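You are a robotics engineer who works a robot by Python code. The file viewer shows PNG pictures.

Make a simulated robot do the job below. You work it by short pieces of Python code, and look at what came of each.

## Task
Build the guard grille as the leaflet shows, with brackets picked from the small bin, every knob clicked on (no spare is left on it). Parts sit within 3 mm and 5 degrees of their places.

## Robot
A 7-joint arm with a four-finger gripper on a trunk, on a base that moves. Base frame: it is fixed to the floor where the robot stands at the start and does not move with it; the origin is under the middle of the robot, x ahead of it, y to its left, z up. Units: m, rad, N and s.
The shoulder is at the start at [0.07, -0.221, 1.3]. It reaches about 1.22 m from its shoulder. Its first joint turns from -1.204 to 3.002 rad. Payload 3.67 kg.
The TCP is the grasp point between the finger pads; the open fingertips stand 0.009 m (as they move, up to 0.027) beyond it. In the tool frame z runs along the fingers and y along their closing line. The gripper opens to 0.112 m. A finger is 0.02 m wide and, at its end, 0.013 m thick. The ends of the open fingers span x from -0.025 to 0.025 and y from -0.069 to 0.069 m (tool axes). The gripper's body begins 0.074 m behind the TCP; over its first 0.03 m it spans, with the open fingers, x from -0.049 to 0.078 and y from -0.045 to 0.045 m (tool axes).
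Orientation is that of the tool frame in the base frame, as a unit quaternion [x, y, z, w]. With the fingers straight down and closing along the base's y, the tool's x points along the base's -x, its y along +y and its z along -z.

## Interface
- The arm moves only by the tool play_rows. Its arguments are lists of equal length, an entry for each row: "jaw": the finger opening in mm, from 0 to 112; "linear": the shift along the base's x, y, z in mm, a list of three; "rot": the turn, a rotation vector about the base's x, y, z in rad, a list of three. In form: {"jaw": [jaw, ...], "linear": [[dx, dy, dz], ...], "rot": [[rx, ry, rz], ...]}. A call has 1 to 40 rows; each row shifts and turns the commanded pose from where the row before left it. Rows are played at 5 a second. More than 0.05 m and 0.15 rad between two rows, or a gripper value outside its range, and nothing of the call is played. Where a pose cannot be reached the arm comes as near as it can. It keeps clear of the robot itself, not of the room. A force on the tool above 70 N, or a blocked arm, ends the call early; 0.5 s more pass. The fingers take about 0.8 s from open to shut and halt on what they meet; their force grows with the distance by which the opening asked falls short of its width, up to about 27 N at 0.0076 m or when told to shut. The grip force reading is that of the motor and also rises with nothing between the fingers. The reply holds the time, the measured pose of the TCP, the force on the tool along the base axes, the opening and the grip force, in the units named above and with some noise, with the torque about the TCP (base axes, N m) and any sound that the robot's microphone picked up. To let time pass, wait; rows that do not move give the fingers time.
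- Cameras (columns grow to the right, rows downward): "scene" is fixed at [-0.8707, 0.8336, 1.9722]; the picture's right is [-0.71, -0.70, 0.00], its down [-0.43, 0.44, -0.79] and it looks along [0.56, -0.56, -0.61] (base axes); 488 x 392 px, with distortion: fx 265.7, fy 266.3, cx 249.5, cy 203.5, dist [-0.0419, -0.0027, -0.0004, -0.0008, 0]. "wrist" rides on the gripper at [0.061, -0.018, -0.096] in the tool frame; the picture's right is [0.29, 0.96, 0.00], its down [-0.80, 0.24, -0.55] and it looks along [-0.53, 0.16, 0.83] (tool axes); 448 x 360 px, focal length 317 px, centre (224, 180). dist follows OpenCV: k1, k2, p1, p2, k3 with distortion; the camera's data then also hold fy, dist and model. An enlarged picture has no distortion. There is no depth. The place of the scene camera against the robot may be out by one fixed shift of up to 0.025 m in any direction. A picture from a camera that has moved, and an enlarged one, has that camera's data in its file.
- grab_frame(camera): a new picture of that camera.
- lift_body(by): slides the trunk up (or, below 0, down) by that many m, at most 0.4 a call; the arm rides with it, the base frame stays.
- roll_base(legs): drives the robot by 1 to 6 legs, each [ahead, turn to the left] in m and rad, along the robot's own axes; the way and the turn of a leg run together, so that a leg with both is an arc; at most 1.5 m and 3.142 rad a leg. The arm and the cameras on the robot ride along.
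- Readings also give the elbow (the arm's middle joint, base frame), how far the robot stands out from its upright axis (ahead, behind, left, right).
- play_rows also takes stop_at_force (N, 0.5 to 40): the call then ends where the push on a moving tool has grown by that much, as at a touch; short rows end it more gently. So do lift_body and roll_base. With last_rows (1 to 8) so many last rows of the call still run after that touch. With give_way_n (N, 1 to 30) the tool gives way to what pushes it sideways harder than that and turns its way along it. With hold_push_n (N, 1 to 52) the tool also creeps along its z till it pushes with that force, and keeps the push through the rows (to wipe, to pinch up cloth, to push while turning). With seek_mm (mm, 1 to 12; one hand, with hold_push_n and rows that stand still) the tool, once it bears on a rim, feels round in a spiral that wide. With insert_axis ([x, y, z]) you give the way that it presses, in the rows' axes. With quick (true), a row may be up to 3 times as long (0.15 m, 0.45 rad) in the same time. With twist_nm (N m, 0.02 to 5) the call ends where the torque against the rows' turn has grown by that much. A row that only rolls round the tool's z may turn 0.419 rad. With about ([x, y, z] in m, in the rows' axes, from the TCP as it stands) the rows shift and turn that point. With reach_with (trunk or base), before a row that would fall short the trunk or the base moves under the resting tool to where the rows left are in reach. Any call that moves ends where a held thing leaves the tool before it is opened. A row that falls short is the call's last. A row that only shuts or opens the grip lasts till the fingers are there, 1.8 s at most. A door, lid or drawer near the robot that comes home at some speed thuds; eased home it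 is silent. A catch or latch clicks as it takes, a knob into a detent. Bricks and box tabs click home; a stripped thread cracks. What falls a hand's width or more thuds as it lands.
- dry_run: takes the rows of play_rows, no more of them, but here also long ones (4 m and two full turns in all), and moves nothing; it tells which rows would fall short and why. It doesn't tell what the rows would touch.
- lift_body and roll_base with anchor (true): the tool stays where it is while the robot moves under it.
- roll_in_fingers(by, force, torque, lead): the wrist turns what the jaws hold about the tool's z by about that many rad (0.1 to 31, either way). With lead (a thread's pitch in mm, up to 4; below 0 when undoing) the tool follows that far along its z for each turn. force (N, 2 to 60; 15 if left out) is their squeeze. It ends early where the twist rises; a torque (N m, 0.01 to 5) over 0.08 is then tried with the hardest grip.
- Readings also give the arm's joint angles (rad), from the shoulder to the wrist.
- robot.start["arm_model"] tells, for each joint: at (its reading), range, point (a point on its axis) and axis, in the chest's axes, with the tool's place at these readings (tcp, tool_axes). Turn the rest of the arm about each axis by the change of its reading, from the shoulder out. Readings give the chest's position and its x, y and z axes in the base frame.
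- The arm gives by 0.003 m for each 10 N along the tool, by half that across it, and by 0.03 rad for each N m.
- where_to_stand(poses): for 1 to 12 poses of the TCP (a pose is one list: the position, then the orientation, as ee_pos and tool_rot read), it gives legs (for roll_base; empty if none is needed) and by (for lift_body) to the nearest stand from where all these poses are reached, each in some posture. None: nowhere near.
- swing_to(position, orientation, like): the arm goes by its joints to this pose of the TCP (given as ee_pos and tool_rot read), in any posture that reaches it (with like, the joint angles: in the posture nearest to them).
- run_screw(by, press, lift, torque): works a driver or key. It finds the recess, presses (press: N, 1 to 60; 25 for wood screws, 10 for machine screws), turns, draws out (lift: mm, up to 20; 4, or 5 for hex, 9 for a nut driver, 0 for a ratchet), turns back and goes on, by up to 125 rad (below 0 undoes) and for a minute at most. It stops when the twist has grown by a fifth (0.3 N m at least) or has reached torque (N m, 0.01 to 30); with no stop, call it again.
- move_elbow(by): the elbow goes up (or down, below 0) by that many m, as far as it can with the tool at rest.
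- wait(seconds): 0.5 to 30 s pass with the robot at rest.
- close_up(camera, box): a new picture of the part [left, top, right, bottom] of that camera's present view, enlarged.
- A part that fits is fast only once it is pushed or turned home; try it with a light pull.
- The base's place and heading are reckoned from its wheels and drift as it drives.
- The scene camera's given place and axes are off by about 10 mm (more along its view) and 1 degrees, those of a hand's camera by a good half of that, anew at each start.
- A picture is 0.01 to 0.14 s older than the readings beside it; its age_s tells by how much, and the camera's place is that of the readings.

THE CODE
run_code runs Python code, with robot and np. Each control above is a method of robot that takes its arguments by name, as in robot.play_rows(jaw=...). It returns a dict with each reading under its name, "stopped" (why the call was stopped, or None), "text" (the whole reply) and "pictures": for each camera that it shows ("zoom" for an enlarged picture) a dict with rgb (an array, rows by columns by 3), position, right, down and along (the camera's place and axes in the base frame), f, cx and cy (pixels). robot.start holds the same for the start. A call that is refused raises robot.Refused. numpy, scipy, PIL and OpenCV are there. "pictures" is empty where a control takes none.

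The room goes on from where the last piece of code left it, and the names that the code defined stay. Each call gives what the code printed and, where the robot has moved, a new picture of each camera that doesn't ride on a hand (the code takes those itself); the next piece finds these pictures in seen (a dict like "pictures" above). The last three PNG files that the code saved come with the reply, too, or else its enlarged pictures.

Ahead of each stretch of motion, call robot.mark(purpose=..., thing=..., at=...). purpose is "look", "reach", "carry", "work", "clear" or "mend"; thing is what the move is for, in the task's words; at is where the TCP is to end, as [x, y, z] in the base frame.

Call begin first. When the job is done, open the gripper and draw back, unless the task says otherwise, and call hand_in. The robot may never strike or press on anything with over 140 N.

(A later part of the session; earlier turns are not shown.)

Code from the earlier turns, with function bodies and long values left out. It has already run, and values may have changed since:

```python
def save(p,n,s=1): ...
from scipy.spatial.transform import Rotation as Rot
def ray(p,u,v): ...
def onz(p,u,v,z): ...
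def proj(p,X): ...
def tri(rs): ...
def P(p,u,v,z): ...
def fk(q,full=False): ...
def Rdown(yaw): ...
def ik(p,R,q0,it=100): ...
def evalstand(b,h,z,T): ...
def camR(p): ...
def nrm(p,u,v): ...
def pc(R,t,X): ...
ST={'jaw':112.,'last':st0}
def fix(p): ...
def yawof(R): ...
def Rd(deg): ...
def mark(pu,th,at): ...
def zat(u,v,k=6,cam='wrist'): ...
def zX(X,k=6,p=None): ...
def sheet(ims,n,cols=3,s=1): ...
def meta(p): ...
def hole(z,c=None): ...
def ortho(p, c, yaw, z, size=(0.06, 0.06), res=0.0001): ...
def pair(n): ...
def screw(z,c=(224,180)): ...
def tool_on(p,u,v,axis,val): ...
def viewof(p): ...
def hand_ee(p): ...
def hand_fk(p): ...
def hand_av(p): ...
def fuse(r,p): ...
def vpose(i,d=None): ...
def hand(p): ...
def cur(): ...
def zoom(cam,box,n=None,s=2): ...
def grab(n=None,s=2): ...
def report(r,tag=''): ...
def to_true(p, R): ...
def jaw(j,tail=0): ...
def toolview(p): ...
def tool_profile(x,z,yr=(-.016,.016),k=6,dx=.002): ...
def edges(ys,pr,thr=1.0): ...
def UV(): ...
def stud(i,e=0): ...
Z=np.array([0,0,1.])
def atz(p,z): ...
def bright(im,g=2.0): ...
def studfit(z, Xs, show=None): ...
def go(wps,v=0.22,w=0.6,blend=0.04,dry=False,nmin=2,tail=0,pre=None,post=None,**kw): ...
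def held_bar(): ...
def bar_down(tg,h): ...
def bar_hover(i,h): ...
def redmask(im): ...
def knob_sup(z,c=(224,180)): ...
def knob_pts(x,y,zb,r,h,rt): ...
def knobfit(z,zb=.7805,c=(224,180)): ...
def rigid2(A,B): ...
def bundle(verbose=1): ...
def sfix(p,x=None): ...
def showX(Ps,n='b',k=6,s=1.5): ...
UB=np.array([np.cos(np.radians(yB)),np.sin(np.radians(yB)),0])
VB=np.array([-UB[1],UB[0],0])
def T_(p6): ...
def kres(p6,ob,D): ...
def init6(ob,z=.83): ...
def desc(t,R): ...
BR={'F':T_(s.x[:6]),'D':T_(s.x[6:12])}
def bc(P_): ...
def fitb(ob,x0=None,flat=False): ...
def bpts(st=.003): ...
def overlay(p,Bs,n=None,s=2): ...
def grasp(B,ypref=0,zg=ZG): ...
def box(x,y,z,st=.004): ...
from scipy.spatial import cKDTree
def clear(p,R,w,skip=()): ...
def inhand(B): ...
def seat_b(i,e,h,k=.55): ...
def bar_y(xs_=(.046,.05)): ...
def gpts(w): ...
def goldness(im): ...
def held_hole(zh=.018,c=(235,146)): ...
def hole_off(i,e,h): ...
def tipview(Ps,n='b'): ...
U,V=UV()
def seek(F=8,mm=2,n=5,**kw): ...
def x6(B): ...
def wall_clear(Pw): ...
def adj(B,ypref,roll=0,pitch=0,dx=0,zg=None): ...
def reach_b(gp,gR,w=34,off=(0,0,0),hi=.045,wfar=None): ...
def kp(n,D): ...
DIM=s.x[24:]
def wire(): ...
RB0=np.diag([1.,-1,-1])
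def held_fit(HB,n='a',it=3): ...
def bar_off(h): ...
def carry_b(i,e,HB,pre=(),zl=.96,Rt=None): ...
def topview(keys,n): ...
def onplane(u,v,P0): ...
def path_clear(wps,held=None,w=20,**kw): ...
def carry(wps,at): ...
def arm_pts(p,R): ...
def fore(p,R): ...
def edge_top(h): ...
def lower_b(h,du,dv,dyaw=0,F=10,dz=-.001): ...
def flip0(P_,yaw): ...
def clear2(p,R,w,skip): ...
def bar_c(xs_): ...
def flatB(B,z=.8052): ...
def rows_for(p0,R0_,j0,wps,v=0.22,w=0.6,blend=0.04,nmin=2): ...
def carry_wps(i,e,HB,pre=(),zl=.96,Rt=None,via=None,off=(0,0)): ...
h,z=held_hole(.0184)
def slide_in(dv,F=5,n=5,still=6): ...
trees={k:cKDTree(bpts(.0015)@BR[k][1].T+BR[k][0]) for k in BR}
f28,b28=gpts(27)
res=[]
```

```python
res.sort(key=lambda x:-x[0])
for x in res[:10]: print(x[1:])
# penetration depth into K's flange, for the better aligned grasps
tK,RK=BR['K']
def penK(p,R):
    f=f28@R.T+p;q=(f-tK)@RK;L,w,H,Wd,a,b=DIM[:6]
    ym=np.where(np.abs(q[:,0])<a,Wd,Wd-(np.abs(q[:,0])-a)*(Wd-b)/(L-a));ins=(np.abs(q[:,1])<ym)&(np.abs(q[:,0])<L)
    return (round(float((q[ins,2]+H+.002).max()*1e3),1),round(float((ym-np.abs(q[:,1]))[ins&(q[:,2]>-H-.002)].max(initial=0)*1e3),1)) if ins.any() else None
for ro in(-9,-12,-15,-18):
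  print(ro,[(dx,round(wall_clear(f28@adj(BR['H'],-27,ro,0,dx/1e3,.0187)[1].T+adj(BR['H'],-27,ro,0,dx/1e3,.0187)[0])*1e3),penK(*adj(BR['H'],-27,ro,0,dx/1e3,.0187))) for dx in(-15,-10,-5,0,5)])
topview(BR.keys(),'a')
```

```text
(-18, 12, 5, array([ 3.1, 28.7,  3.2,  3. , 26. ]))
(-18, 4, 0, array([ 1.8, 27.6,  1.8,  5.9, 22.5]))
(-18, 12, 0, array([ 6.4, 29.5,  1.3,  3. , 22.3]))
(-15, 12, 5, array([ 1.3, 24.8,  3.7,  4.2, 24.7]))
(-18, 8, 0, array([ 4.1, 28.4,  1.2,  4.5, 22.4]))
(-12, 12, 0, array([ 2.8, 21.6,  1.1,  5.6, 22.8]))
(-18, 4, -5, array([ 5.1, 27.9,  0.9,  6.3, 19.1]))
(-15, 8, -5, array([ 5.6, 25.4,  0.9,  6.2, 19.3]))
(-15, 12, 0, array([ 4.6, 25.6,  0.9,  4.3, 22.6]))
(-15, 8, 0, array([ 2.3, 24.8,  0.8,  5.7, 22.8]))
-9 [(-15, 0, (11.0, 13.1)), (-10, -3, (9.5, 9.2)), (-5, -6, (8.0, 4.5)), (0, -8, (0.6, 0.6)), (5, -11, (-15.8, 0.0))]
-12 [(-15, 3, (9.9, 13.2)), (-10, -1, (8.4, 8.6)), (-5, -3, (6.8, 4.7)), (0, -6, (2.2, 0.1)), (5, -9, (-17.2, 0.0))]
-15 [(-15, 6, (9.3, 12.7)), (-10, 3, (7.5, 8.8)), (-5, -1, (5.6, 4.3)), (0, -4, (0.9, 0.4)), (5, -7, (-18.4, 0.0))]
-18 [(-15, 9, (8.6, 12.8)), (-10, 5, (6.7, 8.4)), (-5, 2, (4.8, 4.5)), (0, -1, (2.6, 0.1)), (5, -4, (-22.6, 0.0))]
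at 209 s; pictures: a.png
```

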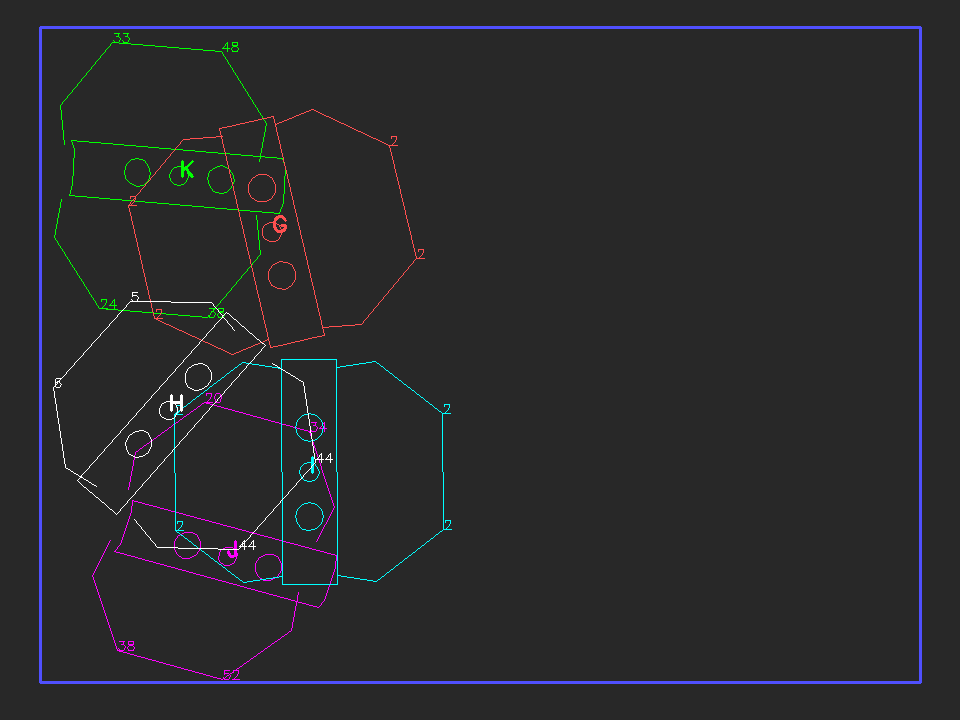

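```python
BR['G']=flatB(BR['G']);tG,RG=BR['G']
pp=tG+RG@np.array([.005,.0335,0]);dp=atz(pp,.7856+.027);dR=Rd(np.degrees(np.arctan2(RG[1,0],RG[0,0])))
print(dp,yawof(dR),bc(dp),clear2(dp,dR,0,'G'))
mark('clear','bracket',atz(ST['cp'],.89))
jaw(36);t,R=cur();print(t-ST['cp'])
mark('reach','bracket',dp)
p0=ST['cp'];wps=[(atz(p0,.90),ST['cR'],36),(atz(p0+(dp-p0)*.3,.955),Rd(-160),30),(atz(dp-.03*UB-.025*VB,.955),dR,10),(atz(dp-.006*VB,.89),dR,0),(atz(dp,.835),dR,0,.1)]
m=path_clear(wps,None,20)
r=go(wps,v=.24,blend=.04)
W=grab();overlay(fix(W),{k:BR[k] for k in 'GKHI'},'a',3);print(clear2(*cur(),0,'G'))
```

```text
[0.8632 0.6203 0.8126] -152.9114693787685 [0.0486 0.0407 0.8126] (38, 0, {'K': 8})
 t 209.8 p [0.4897 0.3022 0.8343] yaw -162.37 F [0.0, -0.1, 0.4] M [0.02, 0.0, -0.02] w 0.0354 g 0.0 q [1.52 1.47 0.98 2.36 1.09 1.14 1.66]  ['mean force: [-0.31, 1.23, -0.11]']
[ 0.0009 -0.0028  0.0004]
rows 19 leaflet 142 bin [188, 194, 195, 176, 159, 125, 92, 60, 42, 41, 44, 69, 95, 62, 45, 40, 38, 26, 22]
 t 213.7 p [0.8633 0.6199 0.8347] yaw -153.22 F [0.3, -0.4, -0.1] M [0.03, 0.0, 0.0] w 0.0 g 22.2 q [1.48 0.83 1.2  1.07 1.74 1.16 0.72]  
   err mm [ 0.1 -0.3 -0.3] mrad [ 0.5  2.8 -5.4]
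(39, 22, {})
at 214 s; pictures: scene, a.png
```

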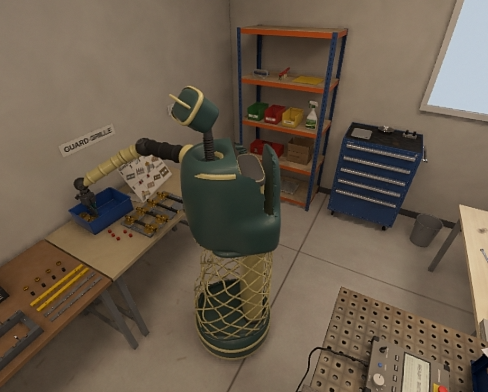

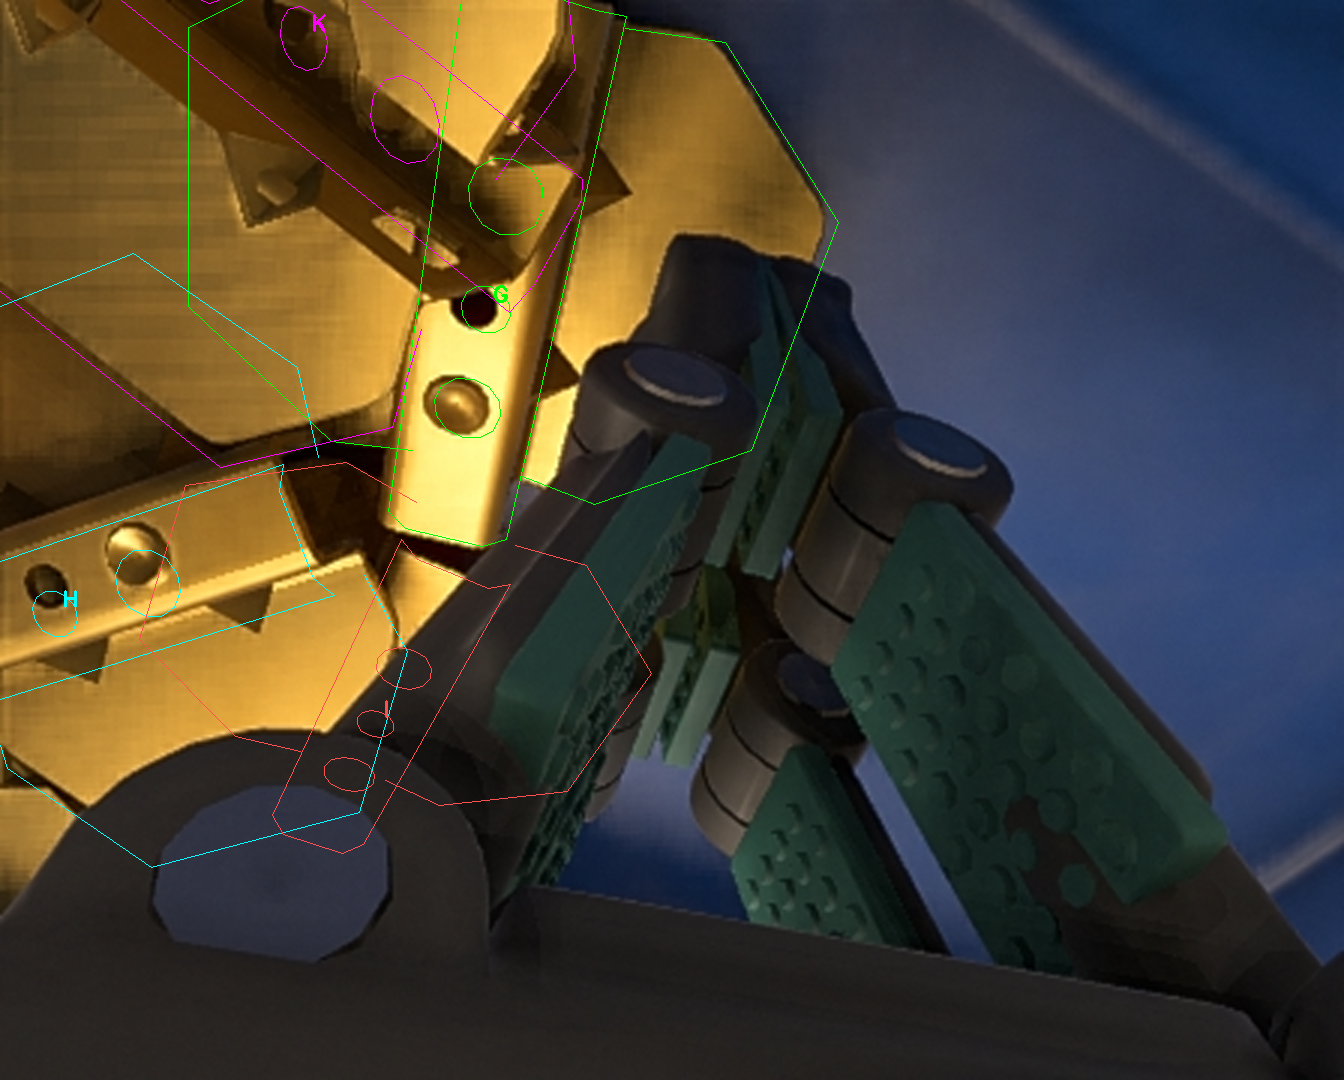

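```python
dp=dp+VB*.0015
r=go([(atz(dp,.808),dR,0)],v=.03,stop_at_force=6)
W=grab('a');zoom('scene',[66,184,138,238],'b')
```

```text
t 215.9 p [0.8643 0.6199 0.8127] yaw -153.26 F [-0.2, -0.6, 0.3] M [0.03, 0.0, 0.01] w 0.0 g 22.5 q [1.45 0.81 1.2  1.04 1.74 1.13 0.7 ] STOP stopped in row 8: the force on the tool changed by as much as was asked; the commanded pose now lies on the row's line, as far along as the tool got ["stopped in row 8: the force on the tool changed by as much as was asked; the commanded pose now lies on the row's line, as far along as the tool got"]
   err mm [ 1.4 -1.8  4.7] mrad [ 0.9  0.2 -6. ]
at 216 s; pictures: scene, a.png, b.png
```

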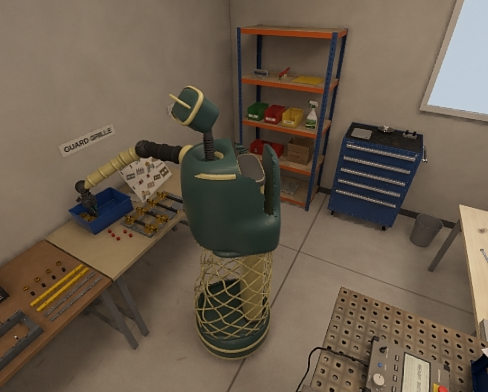

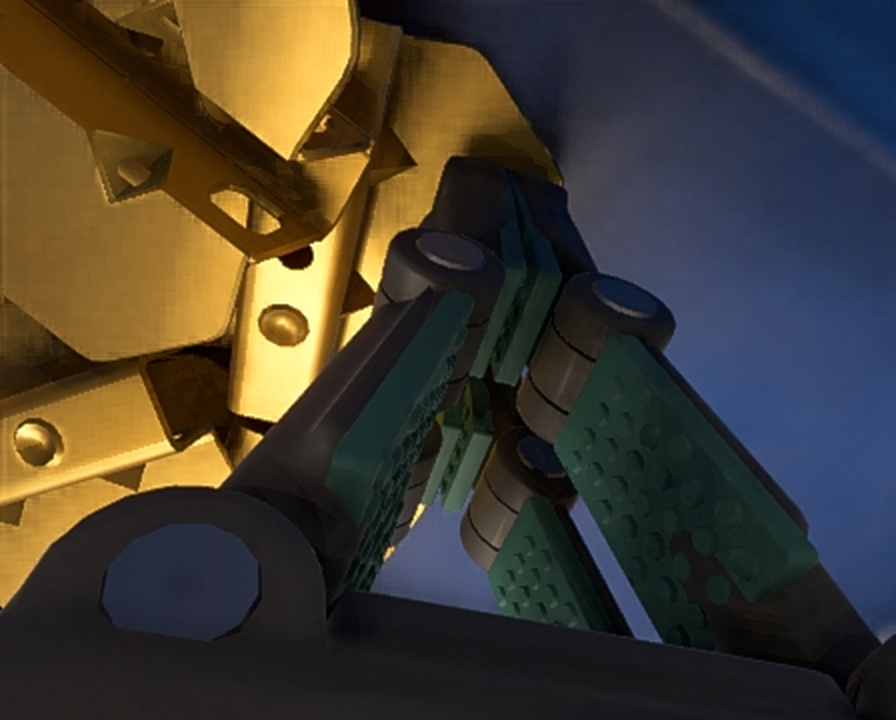

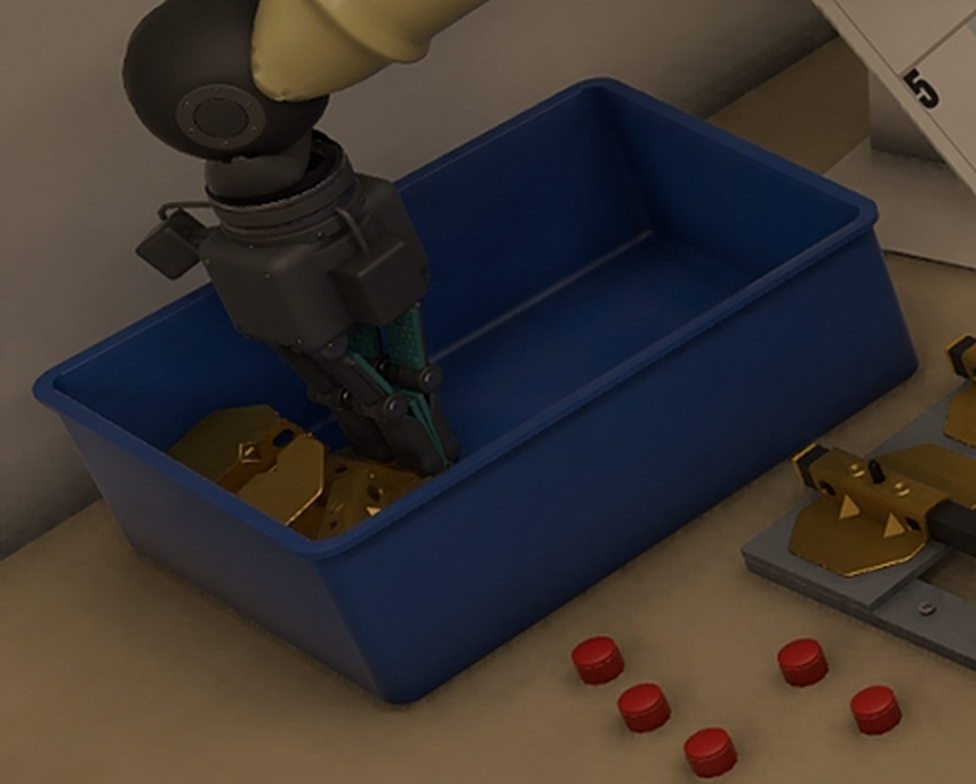

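```python
D_=-VB*.066+UB*.004;print(fore(ST['cp']+D_,dR))
mark('work','bracket',ST['cp']+D_)
fr=np.sin(np.linspace(0,np.pi,12)[1:-1]);fr/=fr.sum()
rows=dict(jaw=[0]*14,linear=[[0,0,0]]*3+[[float(x) for x in D_*1000*f_] for f_ in fr]+[[0,0,0]],rot=[[0,0,0]]*14)
r=robot.play_rows(**rows,hold_push_n=10);report(r);ST['cp']=atz(ST['cp']+D_,cur()[0][2]-.002)
W=grab('a');zoom('scene',[66,184,138,238],'b')
```

```text
(110, 151, array([0.763, 0.292, 1.178]), array([0.883, 0.559, 1.034]))
 t 218.8 p [0.8835 0.5603 0.8123] yaw -153.11 F [-1.0, 3.5, 9.7] M [0.04, 0.06, 0.01] w 0.0 g 19.8 q [1.46 0.91 1.18 1.1  1.74 1.11 0.67]
at 219 s; pictures: scene, a.png, b.png
```

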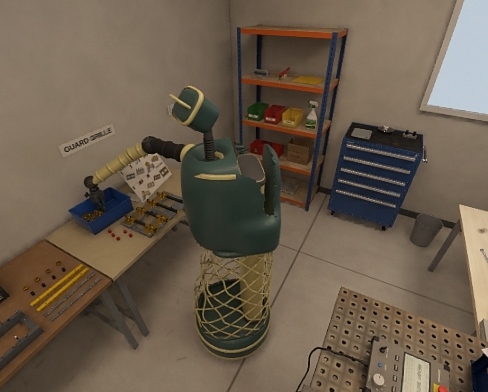

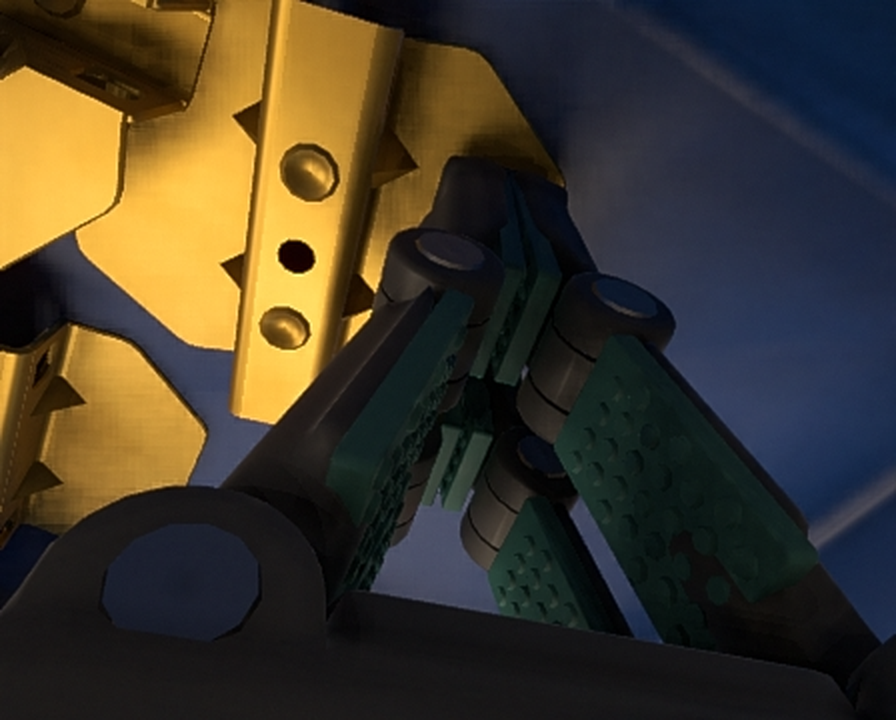

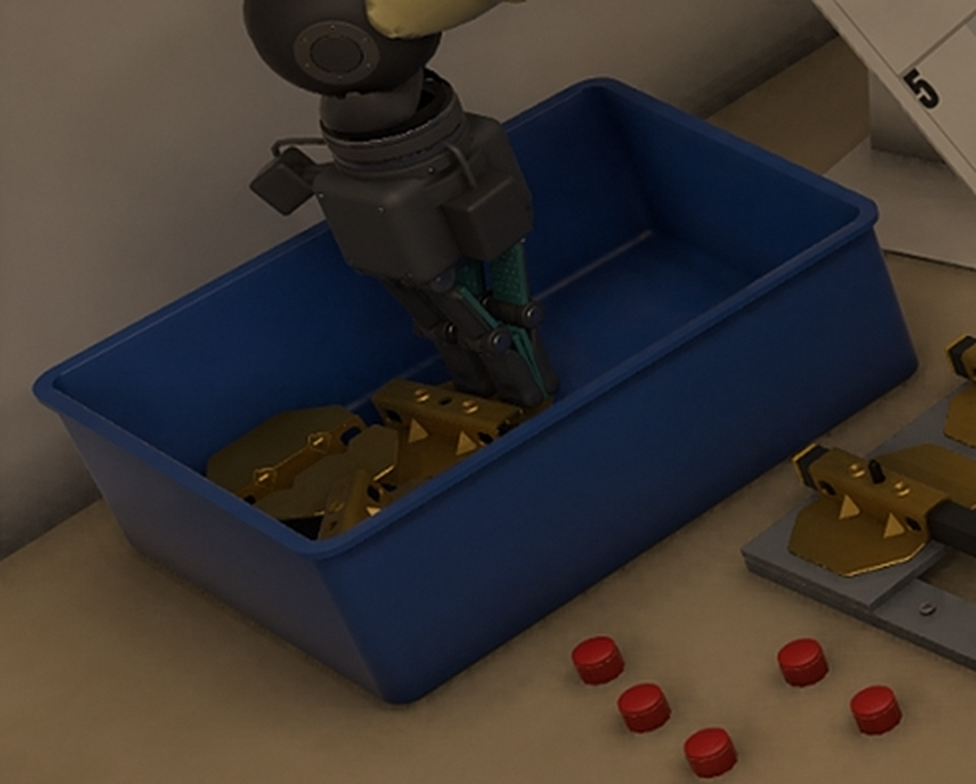

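```python
BR['G']=flatB(fitb([(fix(W),2,{'h':(296,256),'d+':(285,327),'d-':(310,172),'g-+':(416,164),'g--':(232,115),'g+-':(220,265),'c-+':(480,48),'c+-':(188,343),'o+-':(74,238)})],x6((tG+D_,RG)),True));tG,RG=BR['G']
for uv,z in[((122,203),.807),((126,122),.807),((188,104),.786),((212,5),.79)]: print(RG.T@(onz(fix(W),uv[0]/2,uv[1]/2,z)-tG))
S=zoom('scene',[74,200,108,226],'a')
```

```text
p [0.8708 0.5935 0.8046] yaw -152.8 tilt 0.0 n [ 0.0001 -0.0008  1.    ] res 0.26 max 0.9 bin [0.0494 0.0129 0.8046] zmin 0.7847
[-0.0026 -0.0295  0.0024]
[-0.0166 -0.0288  0.0024]
[-0.0155 -0.0262 -0.0186]
[-0.034  -0.0219 -0.0146]
at 219 s; pictures: a.png
```

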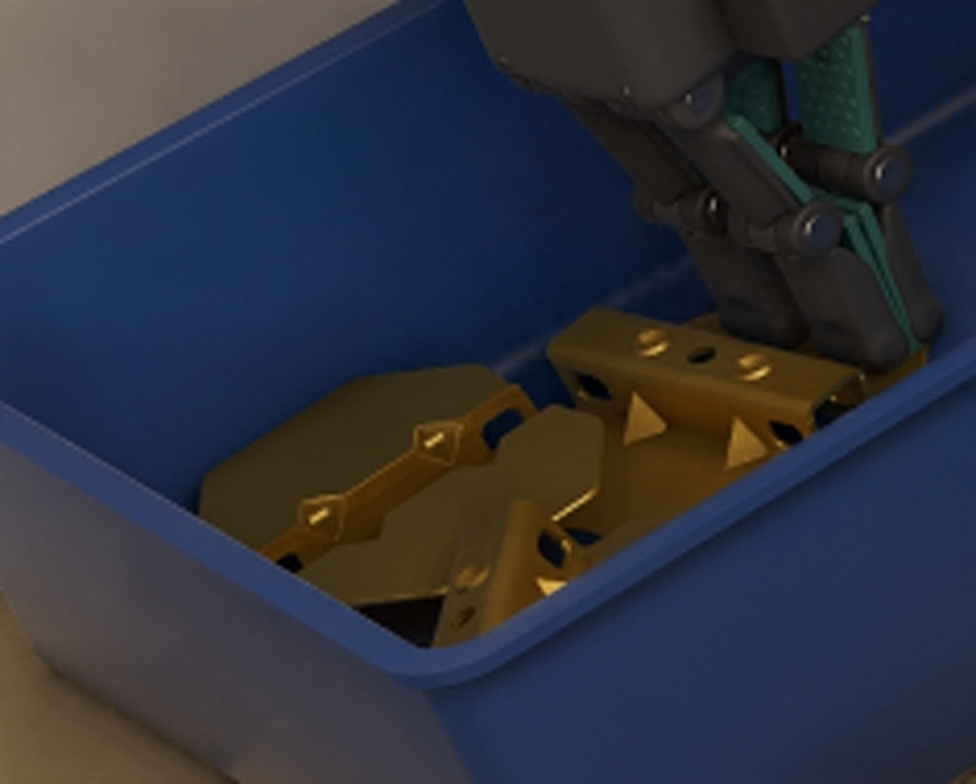

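```python
gp,gR=adj(BR['G'],-153,0,0,-.008,.0187);gp=gp+RG[:,1]*.0008;print(gp)
mark('reach','bracket',gp)
p0=ST['cp']
r=go([(atz(p0,.845),dR,10),(atz(gp,.848),gR,27),(atz(gp,.838),gR,27,.03)],v=.12,blend=.015)
W=grab();overlay(fix(W),{k:BR[k] for k in 'GHI'},'a',3);print(inhand(BR['G'])[0])
```

```text
[0.864  0.5892 0.8233]
 t 221.0 p [0.8663 0.588  0.8349] yaw -153.17 F [0.2, -1.3, 0.0] M [-0.03, 0.03, 0.01] w 0.0274 g 0.1 q [1.49 0.89 1.17 1.14 1.73 1.13 0.72]  
   err mm [ 2.3 -1.2 -3.1] mrad [ 3.1 -1.4 -6.7]
[ 0.0064 -0.0029  0.0304]
at 221 s; pictures: scene, a.png
```

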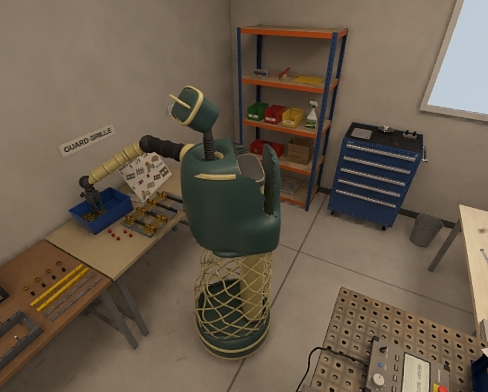

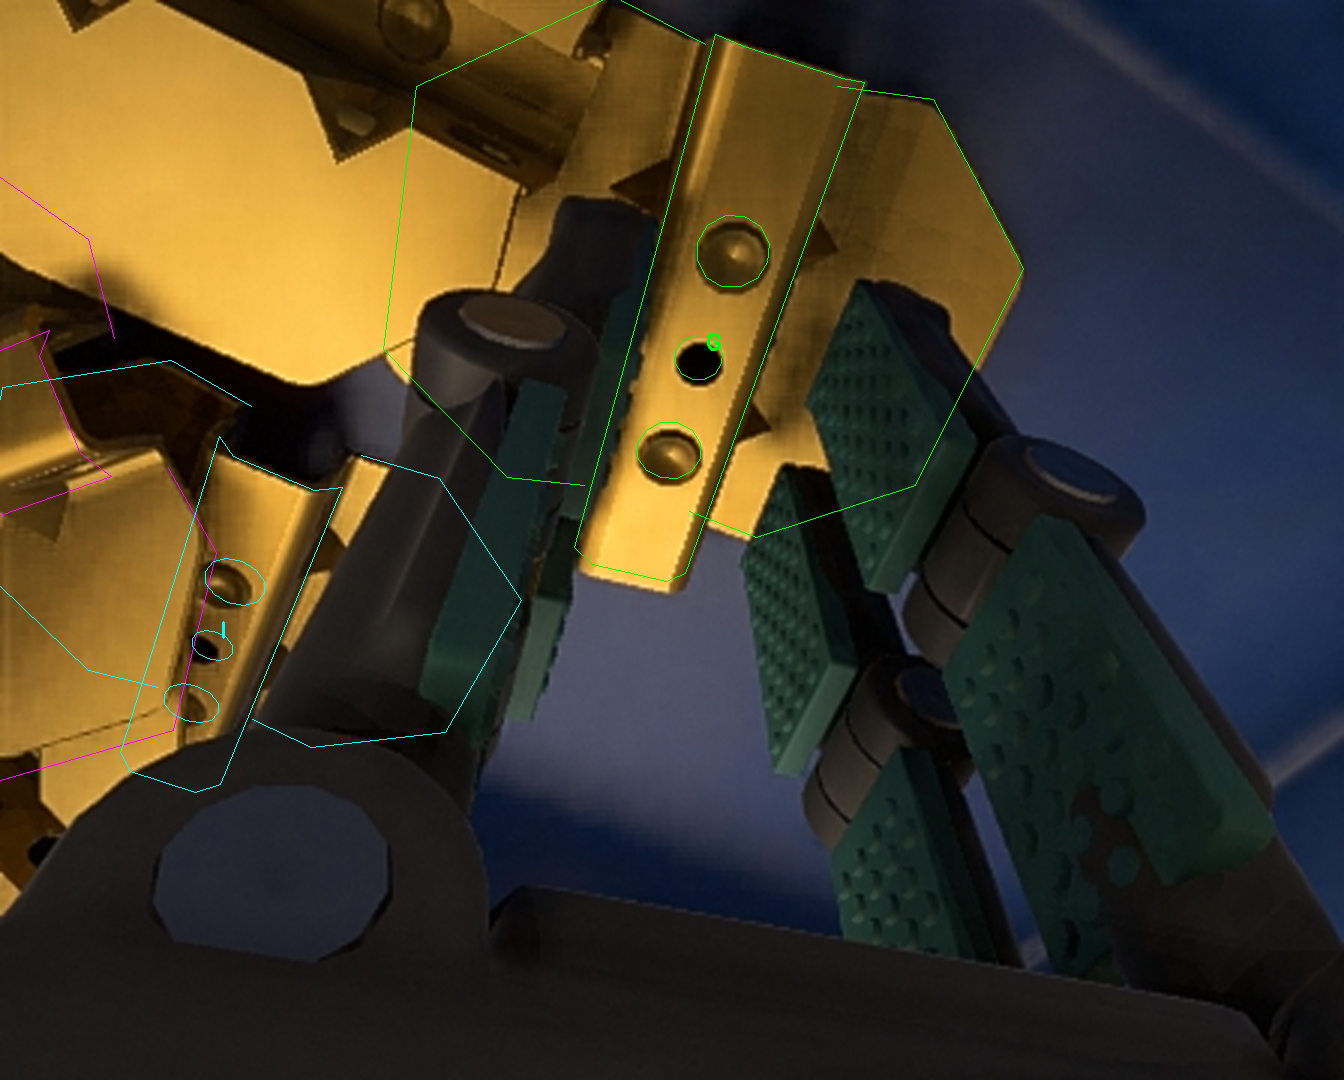

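```python
import inspect
p=grab('w')
overlay(p,{'G':BR['G']},'a',3)
print(inhand(BR['G']))
```

```text
(array([ 0.0064, -0.0029,  0.0304]), array([[-1.    ,  0.0067,  0.0027],
       [ 0.0067,  1.    , -0.0021],
       [-0.0027, -0.0021, -1.    ]]))
at 221 s; pictures: w.png, a.png
```

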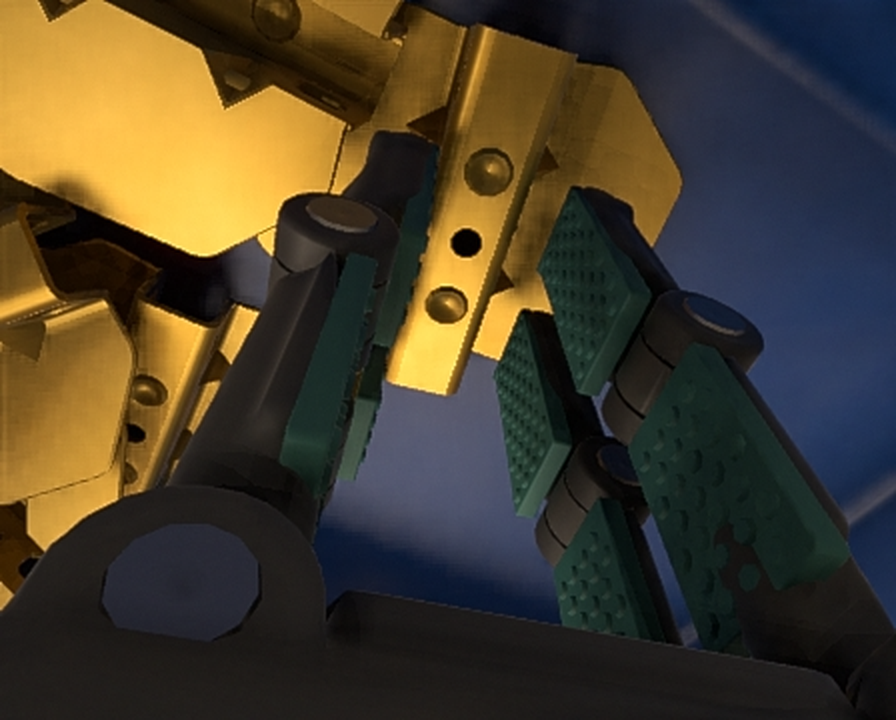

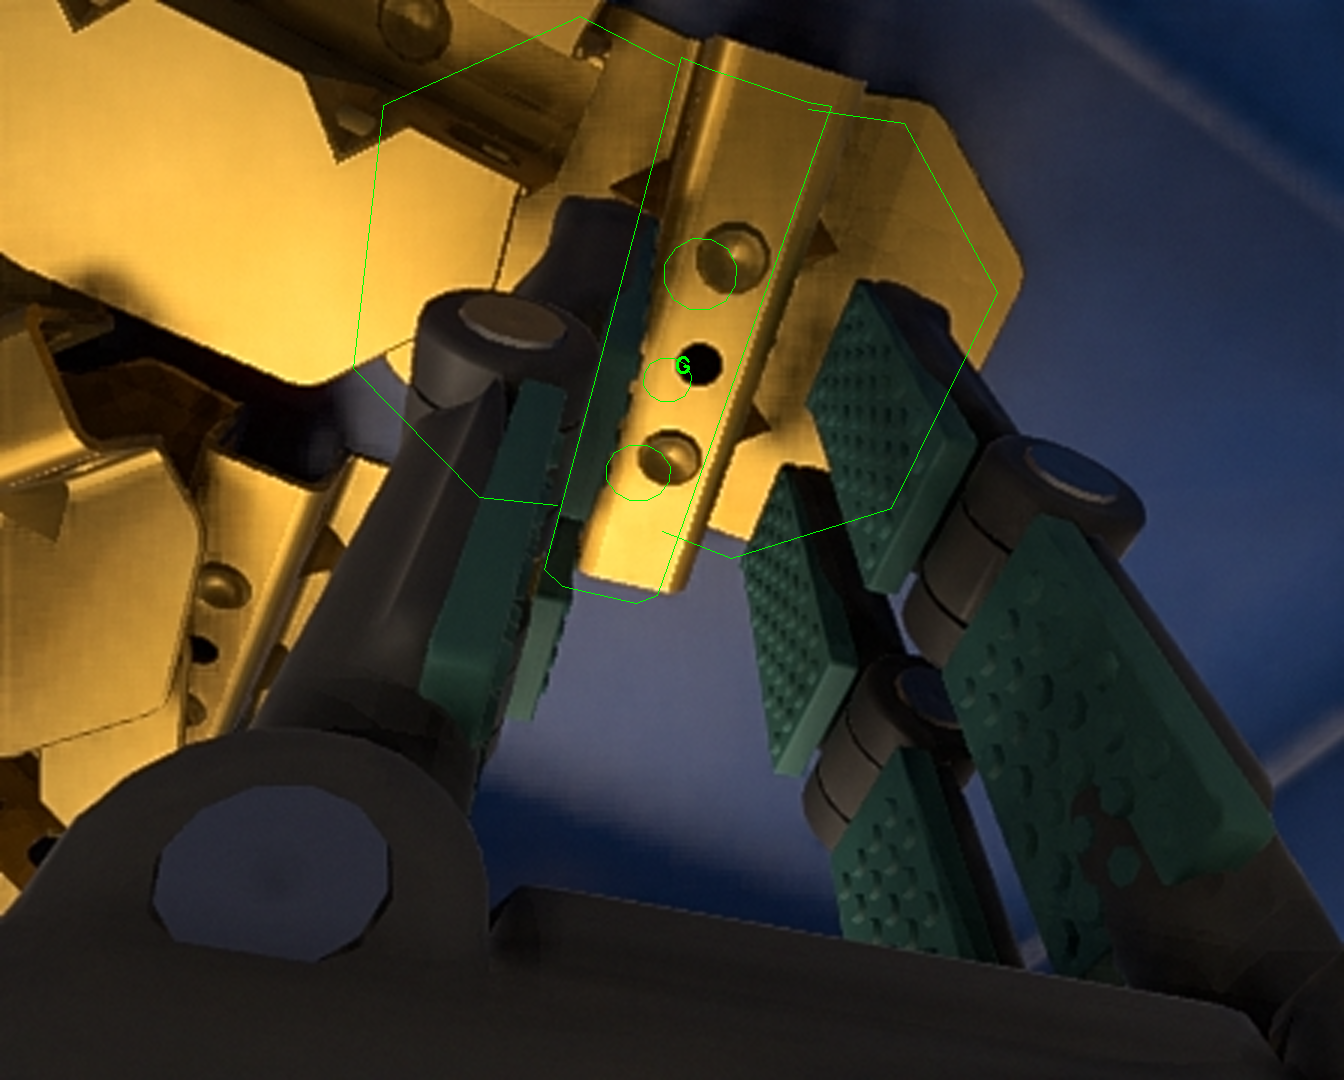

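```python
p=grab();overlay(fix(p),{'G':BR['G']},'a',3)
```

```text
at 221 s; pictures: a.png
```

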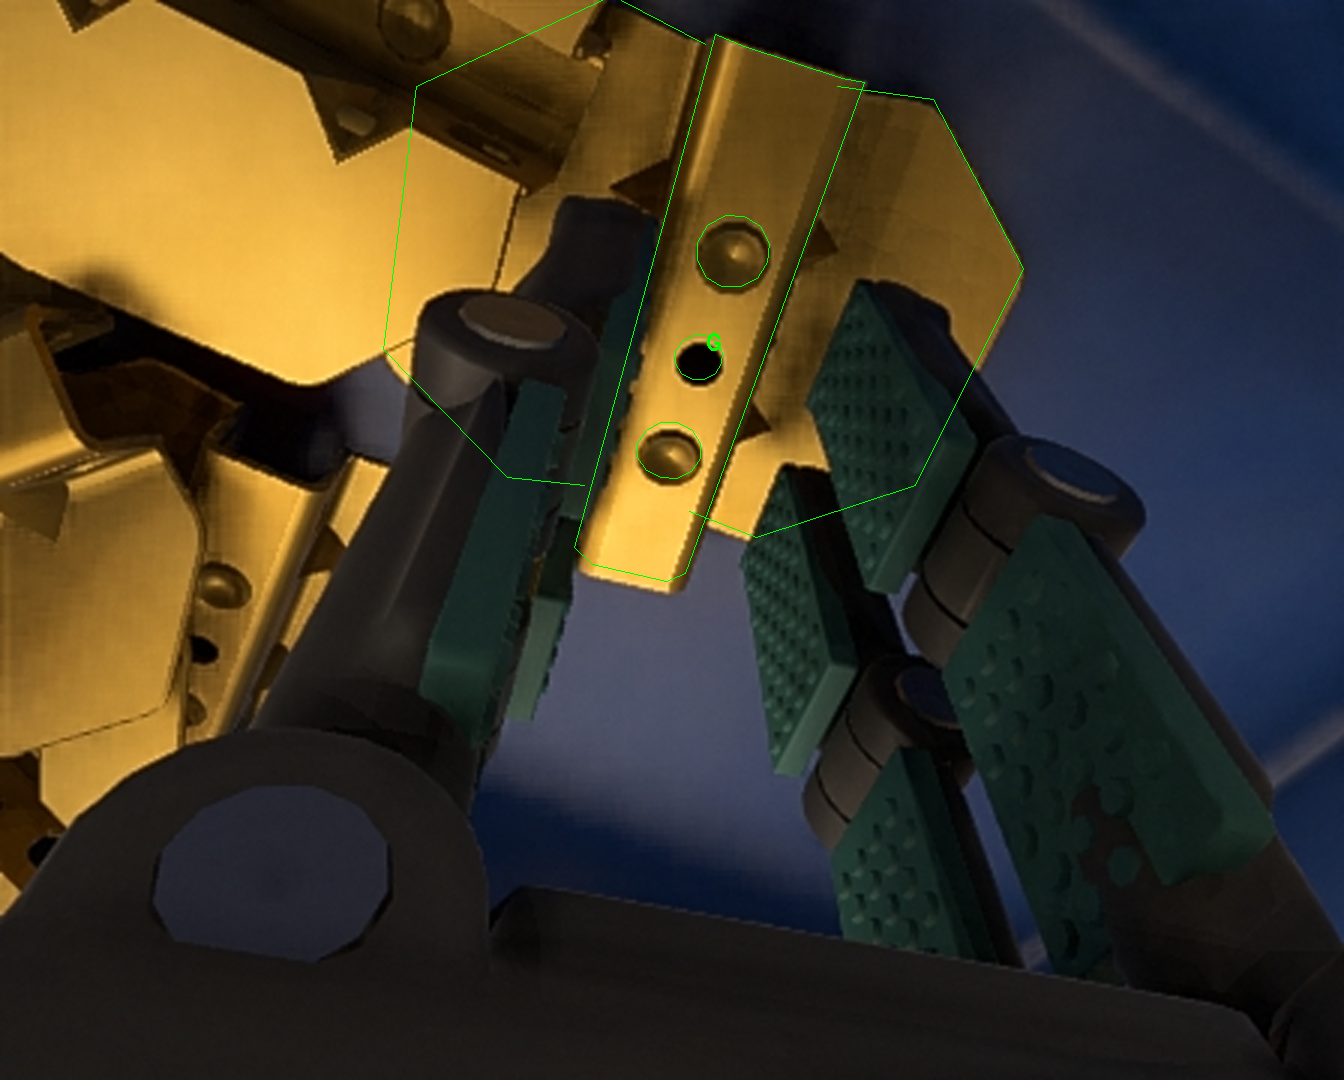

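```python
ST['cp']=ST['cp']+np.array([.0017,-.001,-.003]);ST['cR']=Rot.from_euler('z',-.3,degrees=True).as_matrix()@ST['cR']
mark('reach','bracket',gp)
r=go([(atz(gp,.833),gR,27),(gp,gR,27)],v=.025,blend=.002,stop_at_force=8)
print(inhand(BR['G']))
p=grab();overlay(fix(p),{'G':BR['G']},'a',2)
```

```text
t 222.4 p [0.864  0.5887 0.8229] yaw -152.61 F [-0.2, 0.1, -0.7] M [0.0, 0.0, -0.01] w 0.0274 g 0.2 q [1.48 0.88 1.17 1.13 1.73 1.12 0.72]  
   err mm [ 0.  -0.5 -0.4] mrad [ 2.3 -1.   3.1]
(array([ 0.0082, -0.0012,  0.0184]), array([[-1.    , -0.0031,  0.002 ],
       [-0.0031,  1.    , -0.0016],
       [-0.002 , -0.0016, -1.    ]]))
at 222 s; pictures: scene, a.png
```

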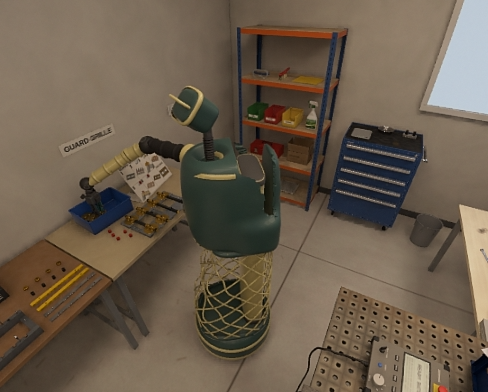

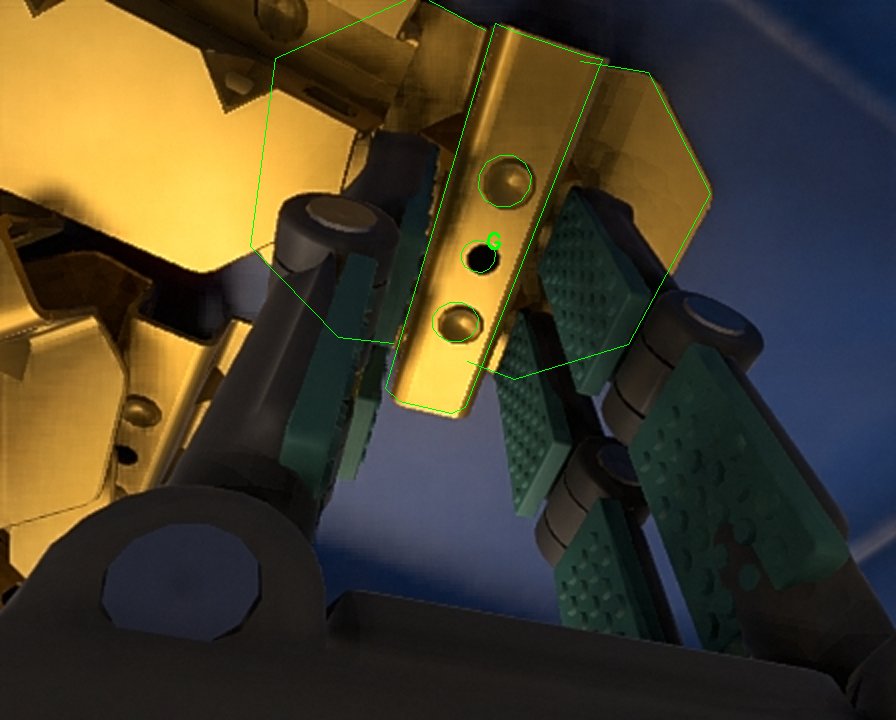

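```python
r=jaw(0)
h,z=held_hole(.018,c=(241,130));print(h);save(z,'b',1)
p=grab('w')
print(VB,UB,bc(BR['G'][0]))
```

```text
t 223.0 p [0.8633 0.5899 0.8231] yaw -152.58 F [-0.4, 0.6, -0.4] M [0.02, -0.06, 0.03] w 0.0198 g 26.8 q [1.48 0.88 1.17 1.13 1.73 1.12 0.71]  ['mean force: [-0.13, 0.13, -0.07]']
[ 0.0077 -0.0003  0.018 ]
[-0.2436  0.9699  0.    ] [0.9699 0.2436 0.    ] [0.0494 0.0129 0.8046]
at 223 s; pictures: scene, b.png, w.png
```

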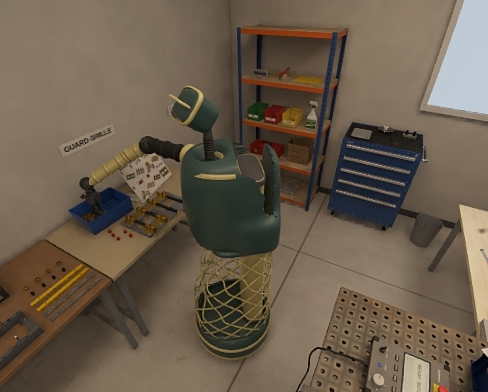

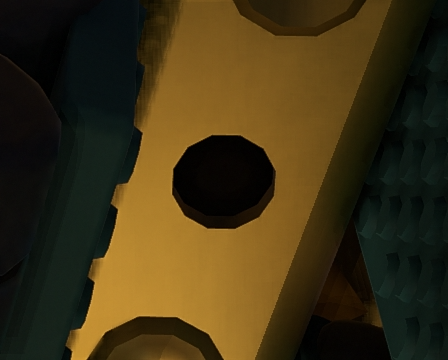

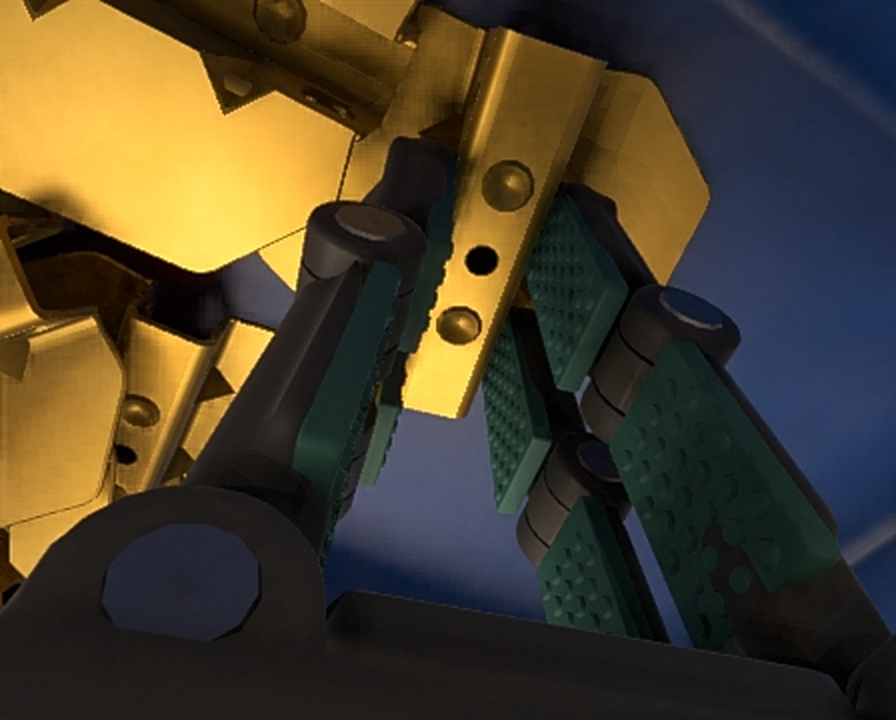

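```python
HB=(h,RB0 if False else inhand(BR['G'])[1])
print(RB0)
print(wire()[0][:8])
p0=ST['cp'].copy()
pre=[(p0-VB*.036+Z*.002,ST['cR'],0,.07),(p0-VB*.042+Z*.05,ST['cR'],0,.12)]
wps,at=carry_wps(3,-1,HB,pre=pre,off=(-.3,-.2))
m=path_clear(wps,HB,20,v=.2,w=.7,blend=.015)
print([ (np.round(w_[0],3),round(yawof(w_[1]),1)) for w_ in wps])
go(wps,v=.2,w=.7,blend=.015,tail=1,dry=True)
```

```text
[[ 1.  0.  0.]
 [ 0. -1.  0.]
 [ 0.  0. -1.]]
[[-0.0372  0.0099 -0.0192]
 [-0.0393  0.0237 -0.0192]
 [-0.0207  0.0479 -0.0192]
 [ 0.0207  0.0479 -0.0192]
 [ 0.0393  0.0237 -0.0192]
 [ 0.0372  0.0099 -0.0192]]
Traceback (most recent call last):
  File "code118", line 7, in <module>
    m=path_clear(wps,HB,20,v=.2,w=.7,blend=.015)
TypeError: path_clear() got multiple values for argument 'w'
at 223 s; pictures: none, as the robot has not moved
```

```python
m=path_clear(wps,HB,20,v=.2,blend=.015)
print([ (np.round(w_[0],3),round(yawof(w_[1]),1)) for w_ in wps])
go(wps,v=.2,w=.7,blend=.015,tail=1,dry=True)
```

```text
rows 29 leaflet 69 bin [10, 11, 12, 16, 24, 25, 27, 39, 65, 53, 39, 32, 31, 30, 32, 56, 87, 119, 152, 180, 200, 201, 195, 194, 193, 192, 192, 191, 191]
[(array([0.873, 0.554, 0.825]), np.float64(-152.8)), (array([0.874, 0.548, 0.873]), np.float64(-152.8)), (array([0.874, 0.548, 0.96 ]), np.float64(-153.9)), (array([0.565, 0.251, 0.95 ]), np.float64(-161.2)), (array([0.514, 0.202, 0.9  ]), np.float64(-162.3)), (array([0.514, 0.202, 0.868]), np.float64(-162.3)), (array([0.514, 0.202, 0.854]), np.float64(-162.3))]
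30 every row is in reach
at 223 s; pictures: scene
```

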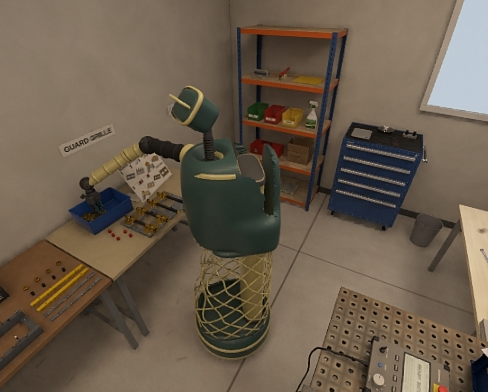

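```python
mark('carry','bracket',at)
r=go(pre,v=.12,w=.7,blend=.008)
p=grab('w')
h2,z=held_hole(.018,c=(241,130));print(h2)
```

```text
t 225.1 p [0.8743 0.5495 0.8735] yaw -152.61 F [-0.5, 0.0, -0.3] M [0.0, 0.01, 0.01] w 0.0198 g 27.0 q [1.56 0.98 1.16 1.23 1.72 1.17 0.72]  
   err mm [0.1 1.1 0.2] mrad [1.7 0.5 3.1]
[ 0.0076 -0.0002  0.018 ]
at 225 s; pictures: scene, w.png
```

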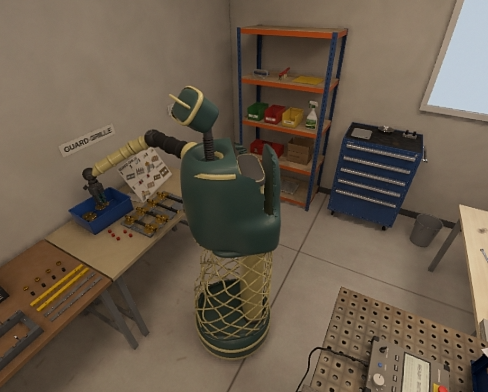

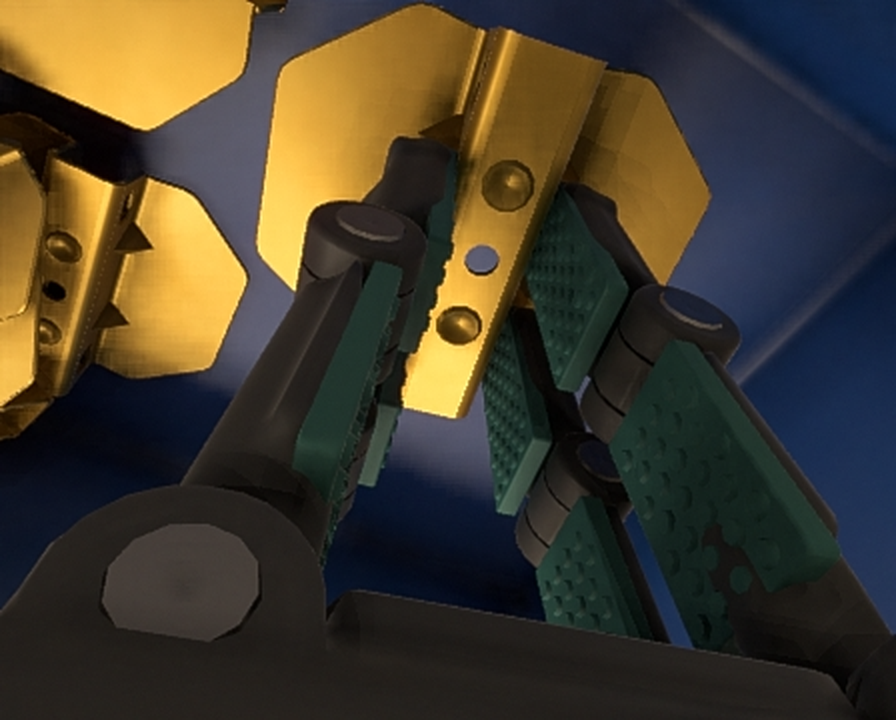

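```python
pA=grab();zA=[zat(40,130,3),zat(70,60,3)]
r=go([wps[2]],v=.2,w=.7)
pB=grab('w')
overlay(fix(pB),{k:BR[k] for k in 'HIJ' if k in BR},'a',3)
print(BR.keys())
```

```text
t 226.6 p [0.8736 0.5481 0.9607] yaw -153.52 F [-0.1, 0.1, -1.3] M [-0.03, -0.01, 0.01] w 0.0198 g 26.2 q [1.68 1.02 1.18 1.29 1.72 1.3  0.75]  
   err mm [-0.7 -0.3  0.7] mrad [-0.4  5.5  7.3]
dict_keys(['H', 'I', 'G', 'K', 'J'])
at 227 s; pictures: scene, w.png, a.png
```

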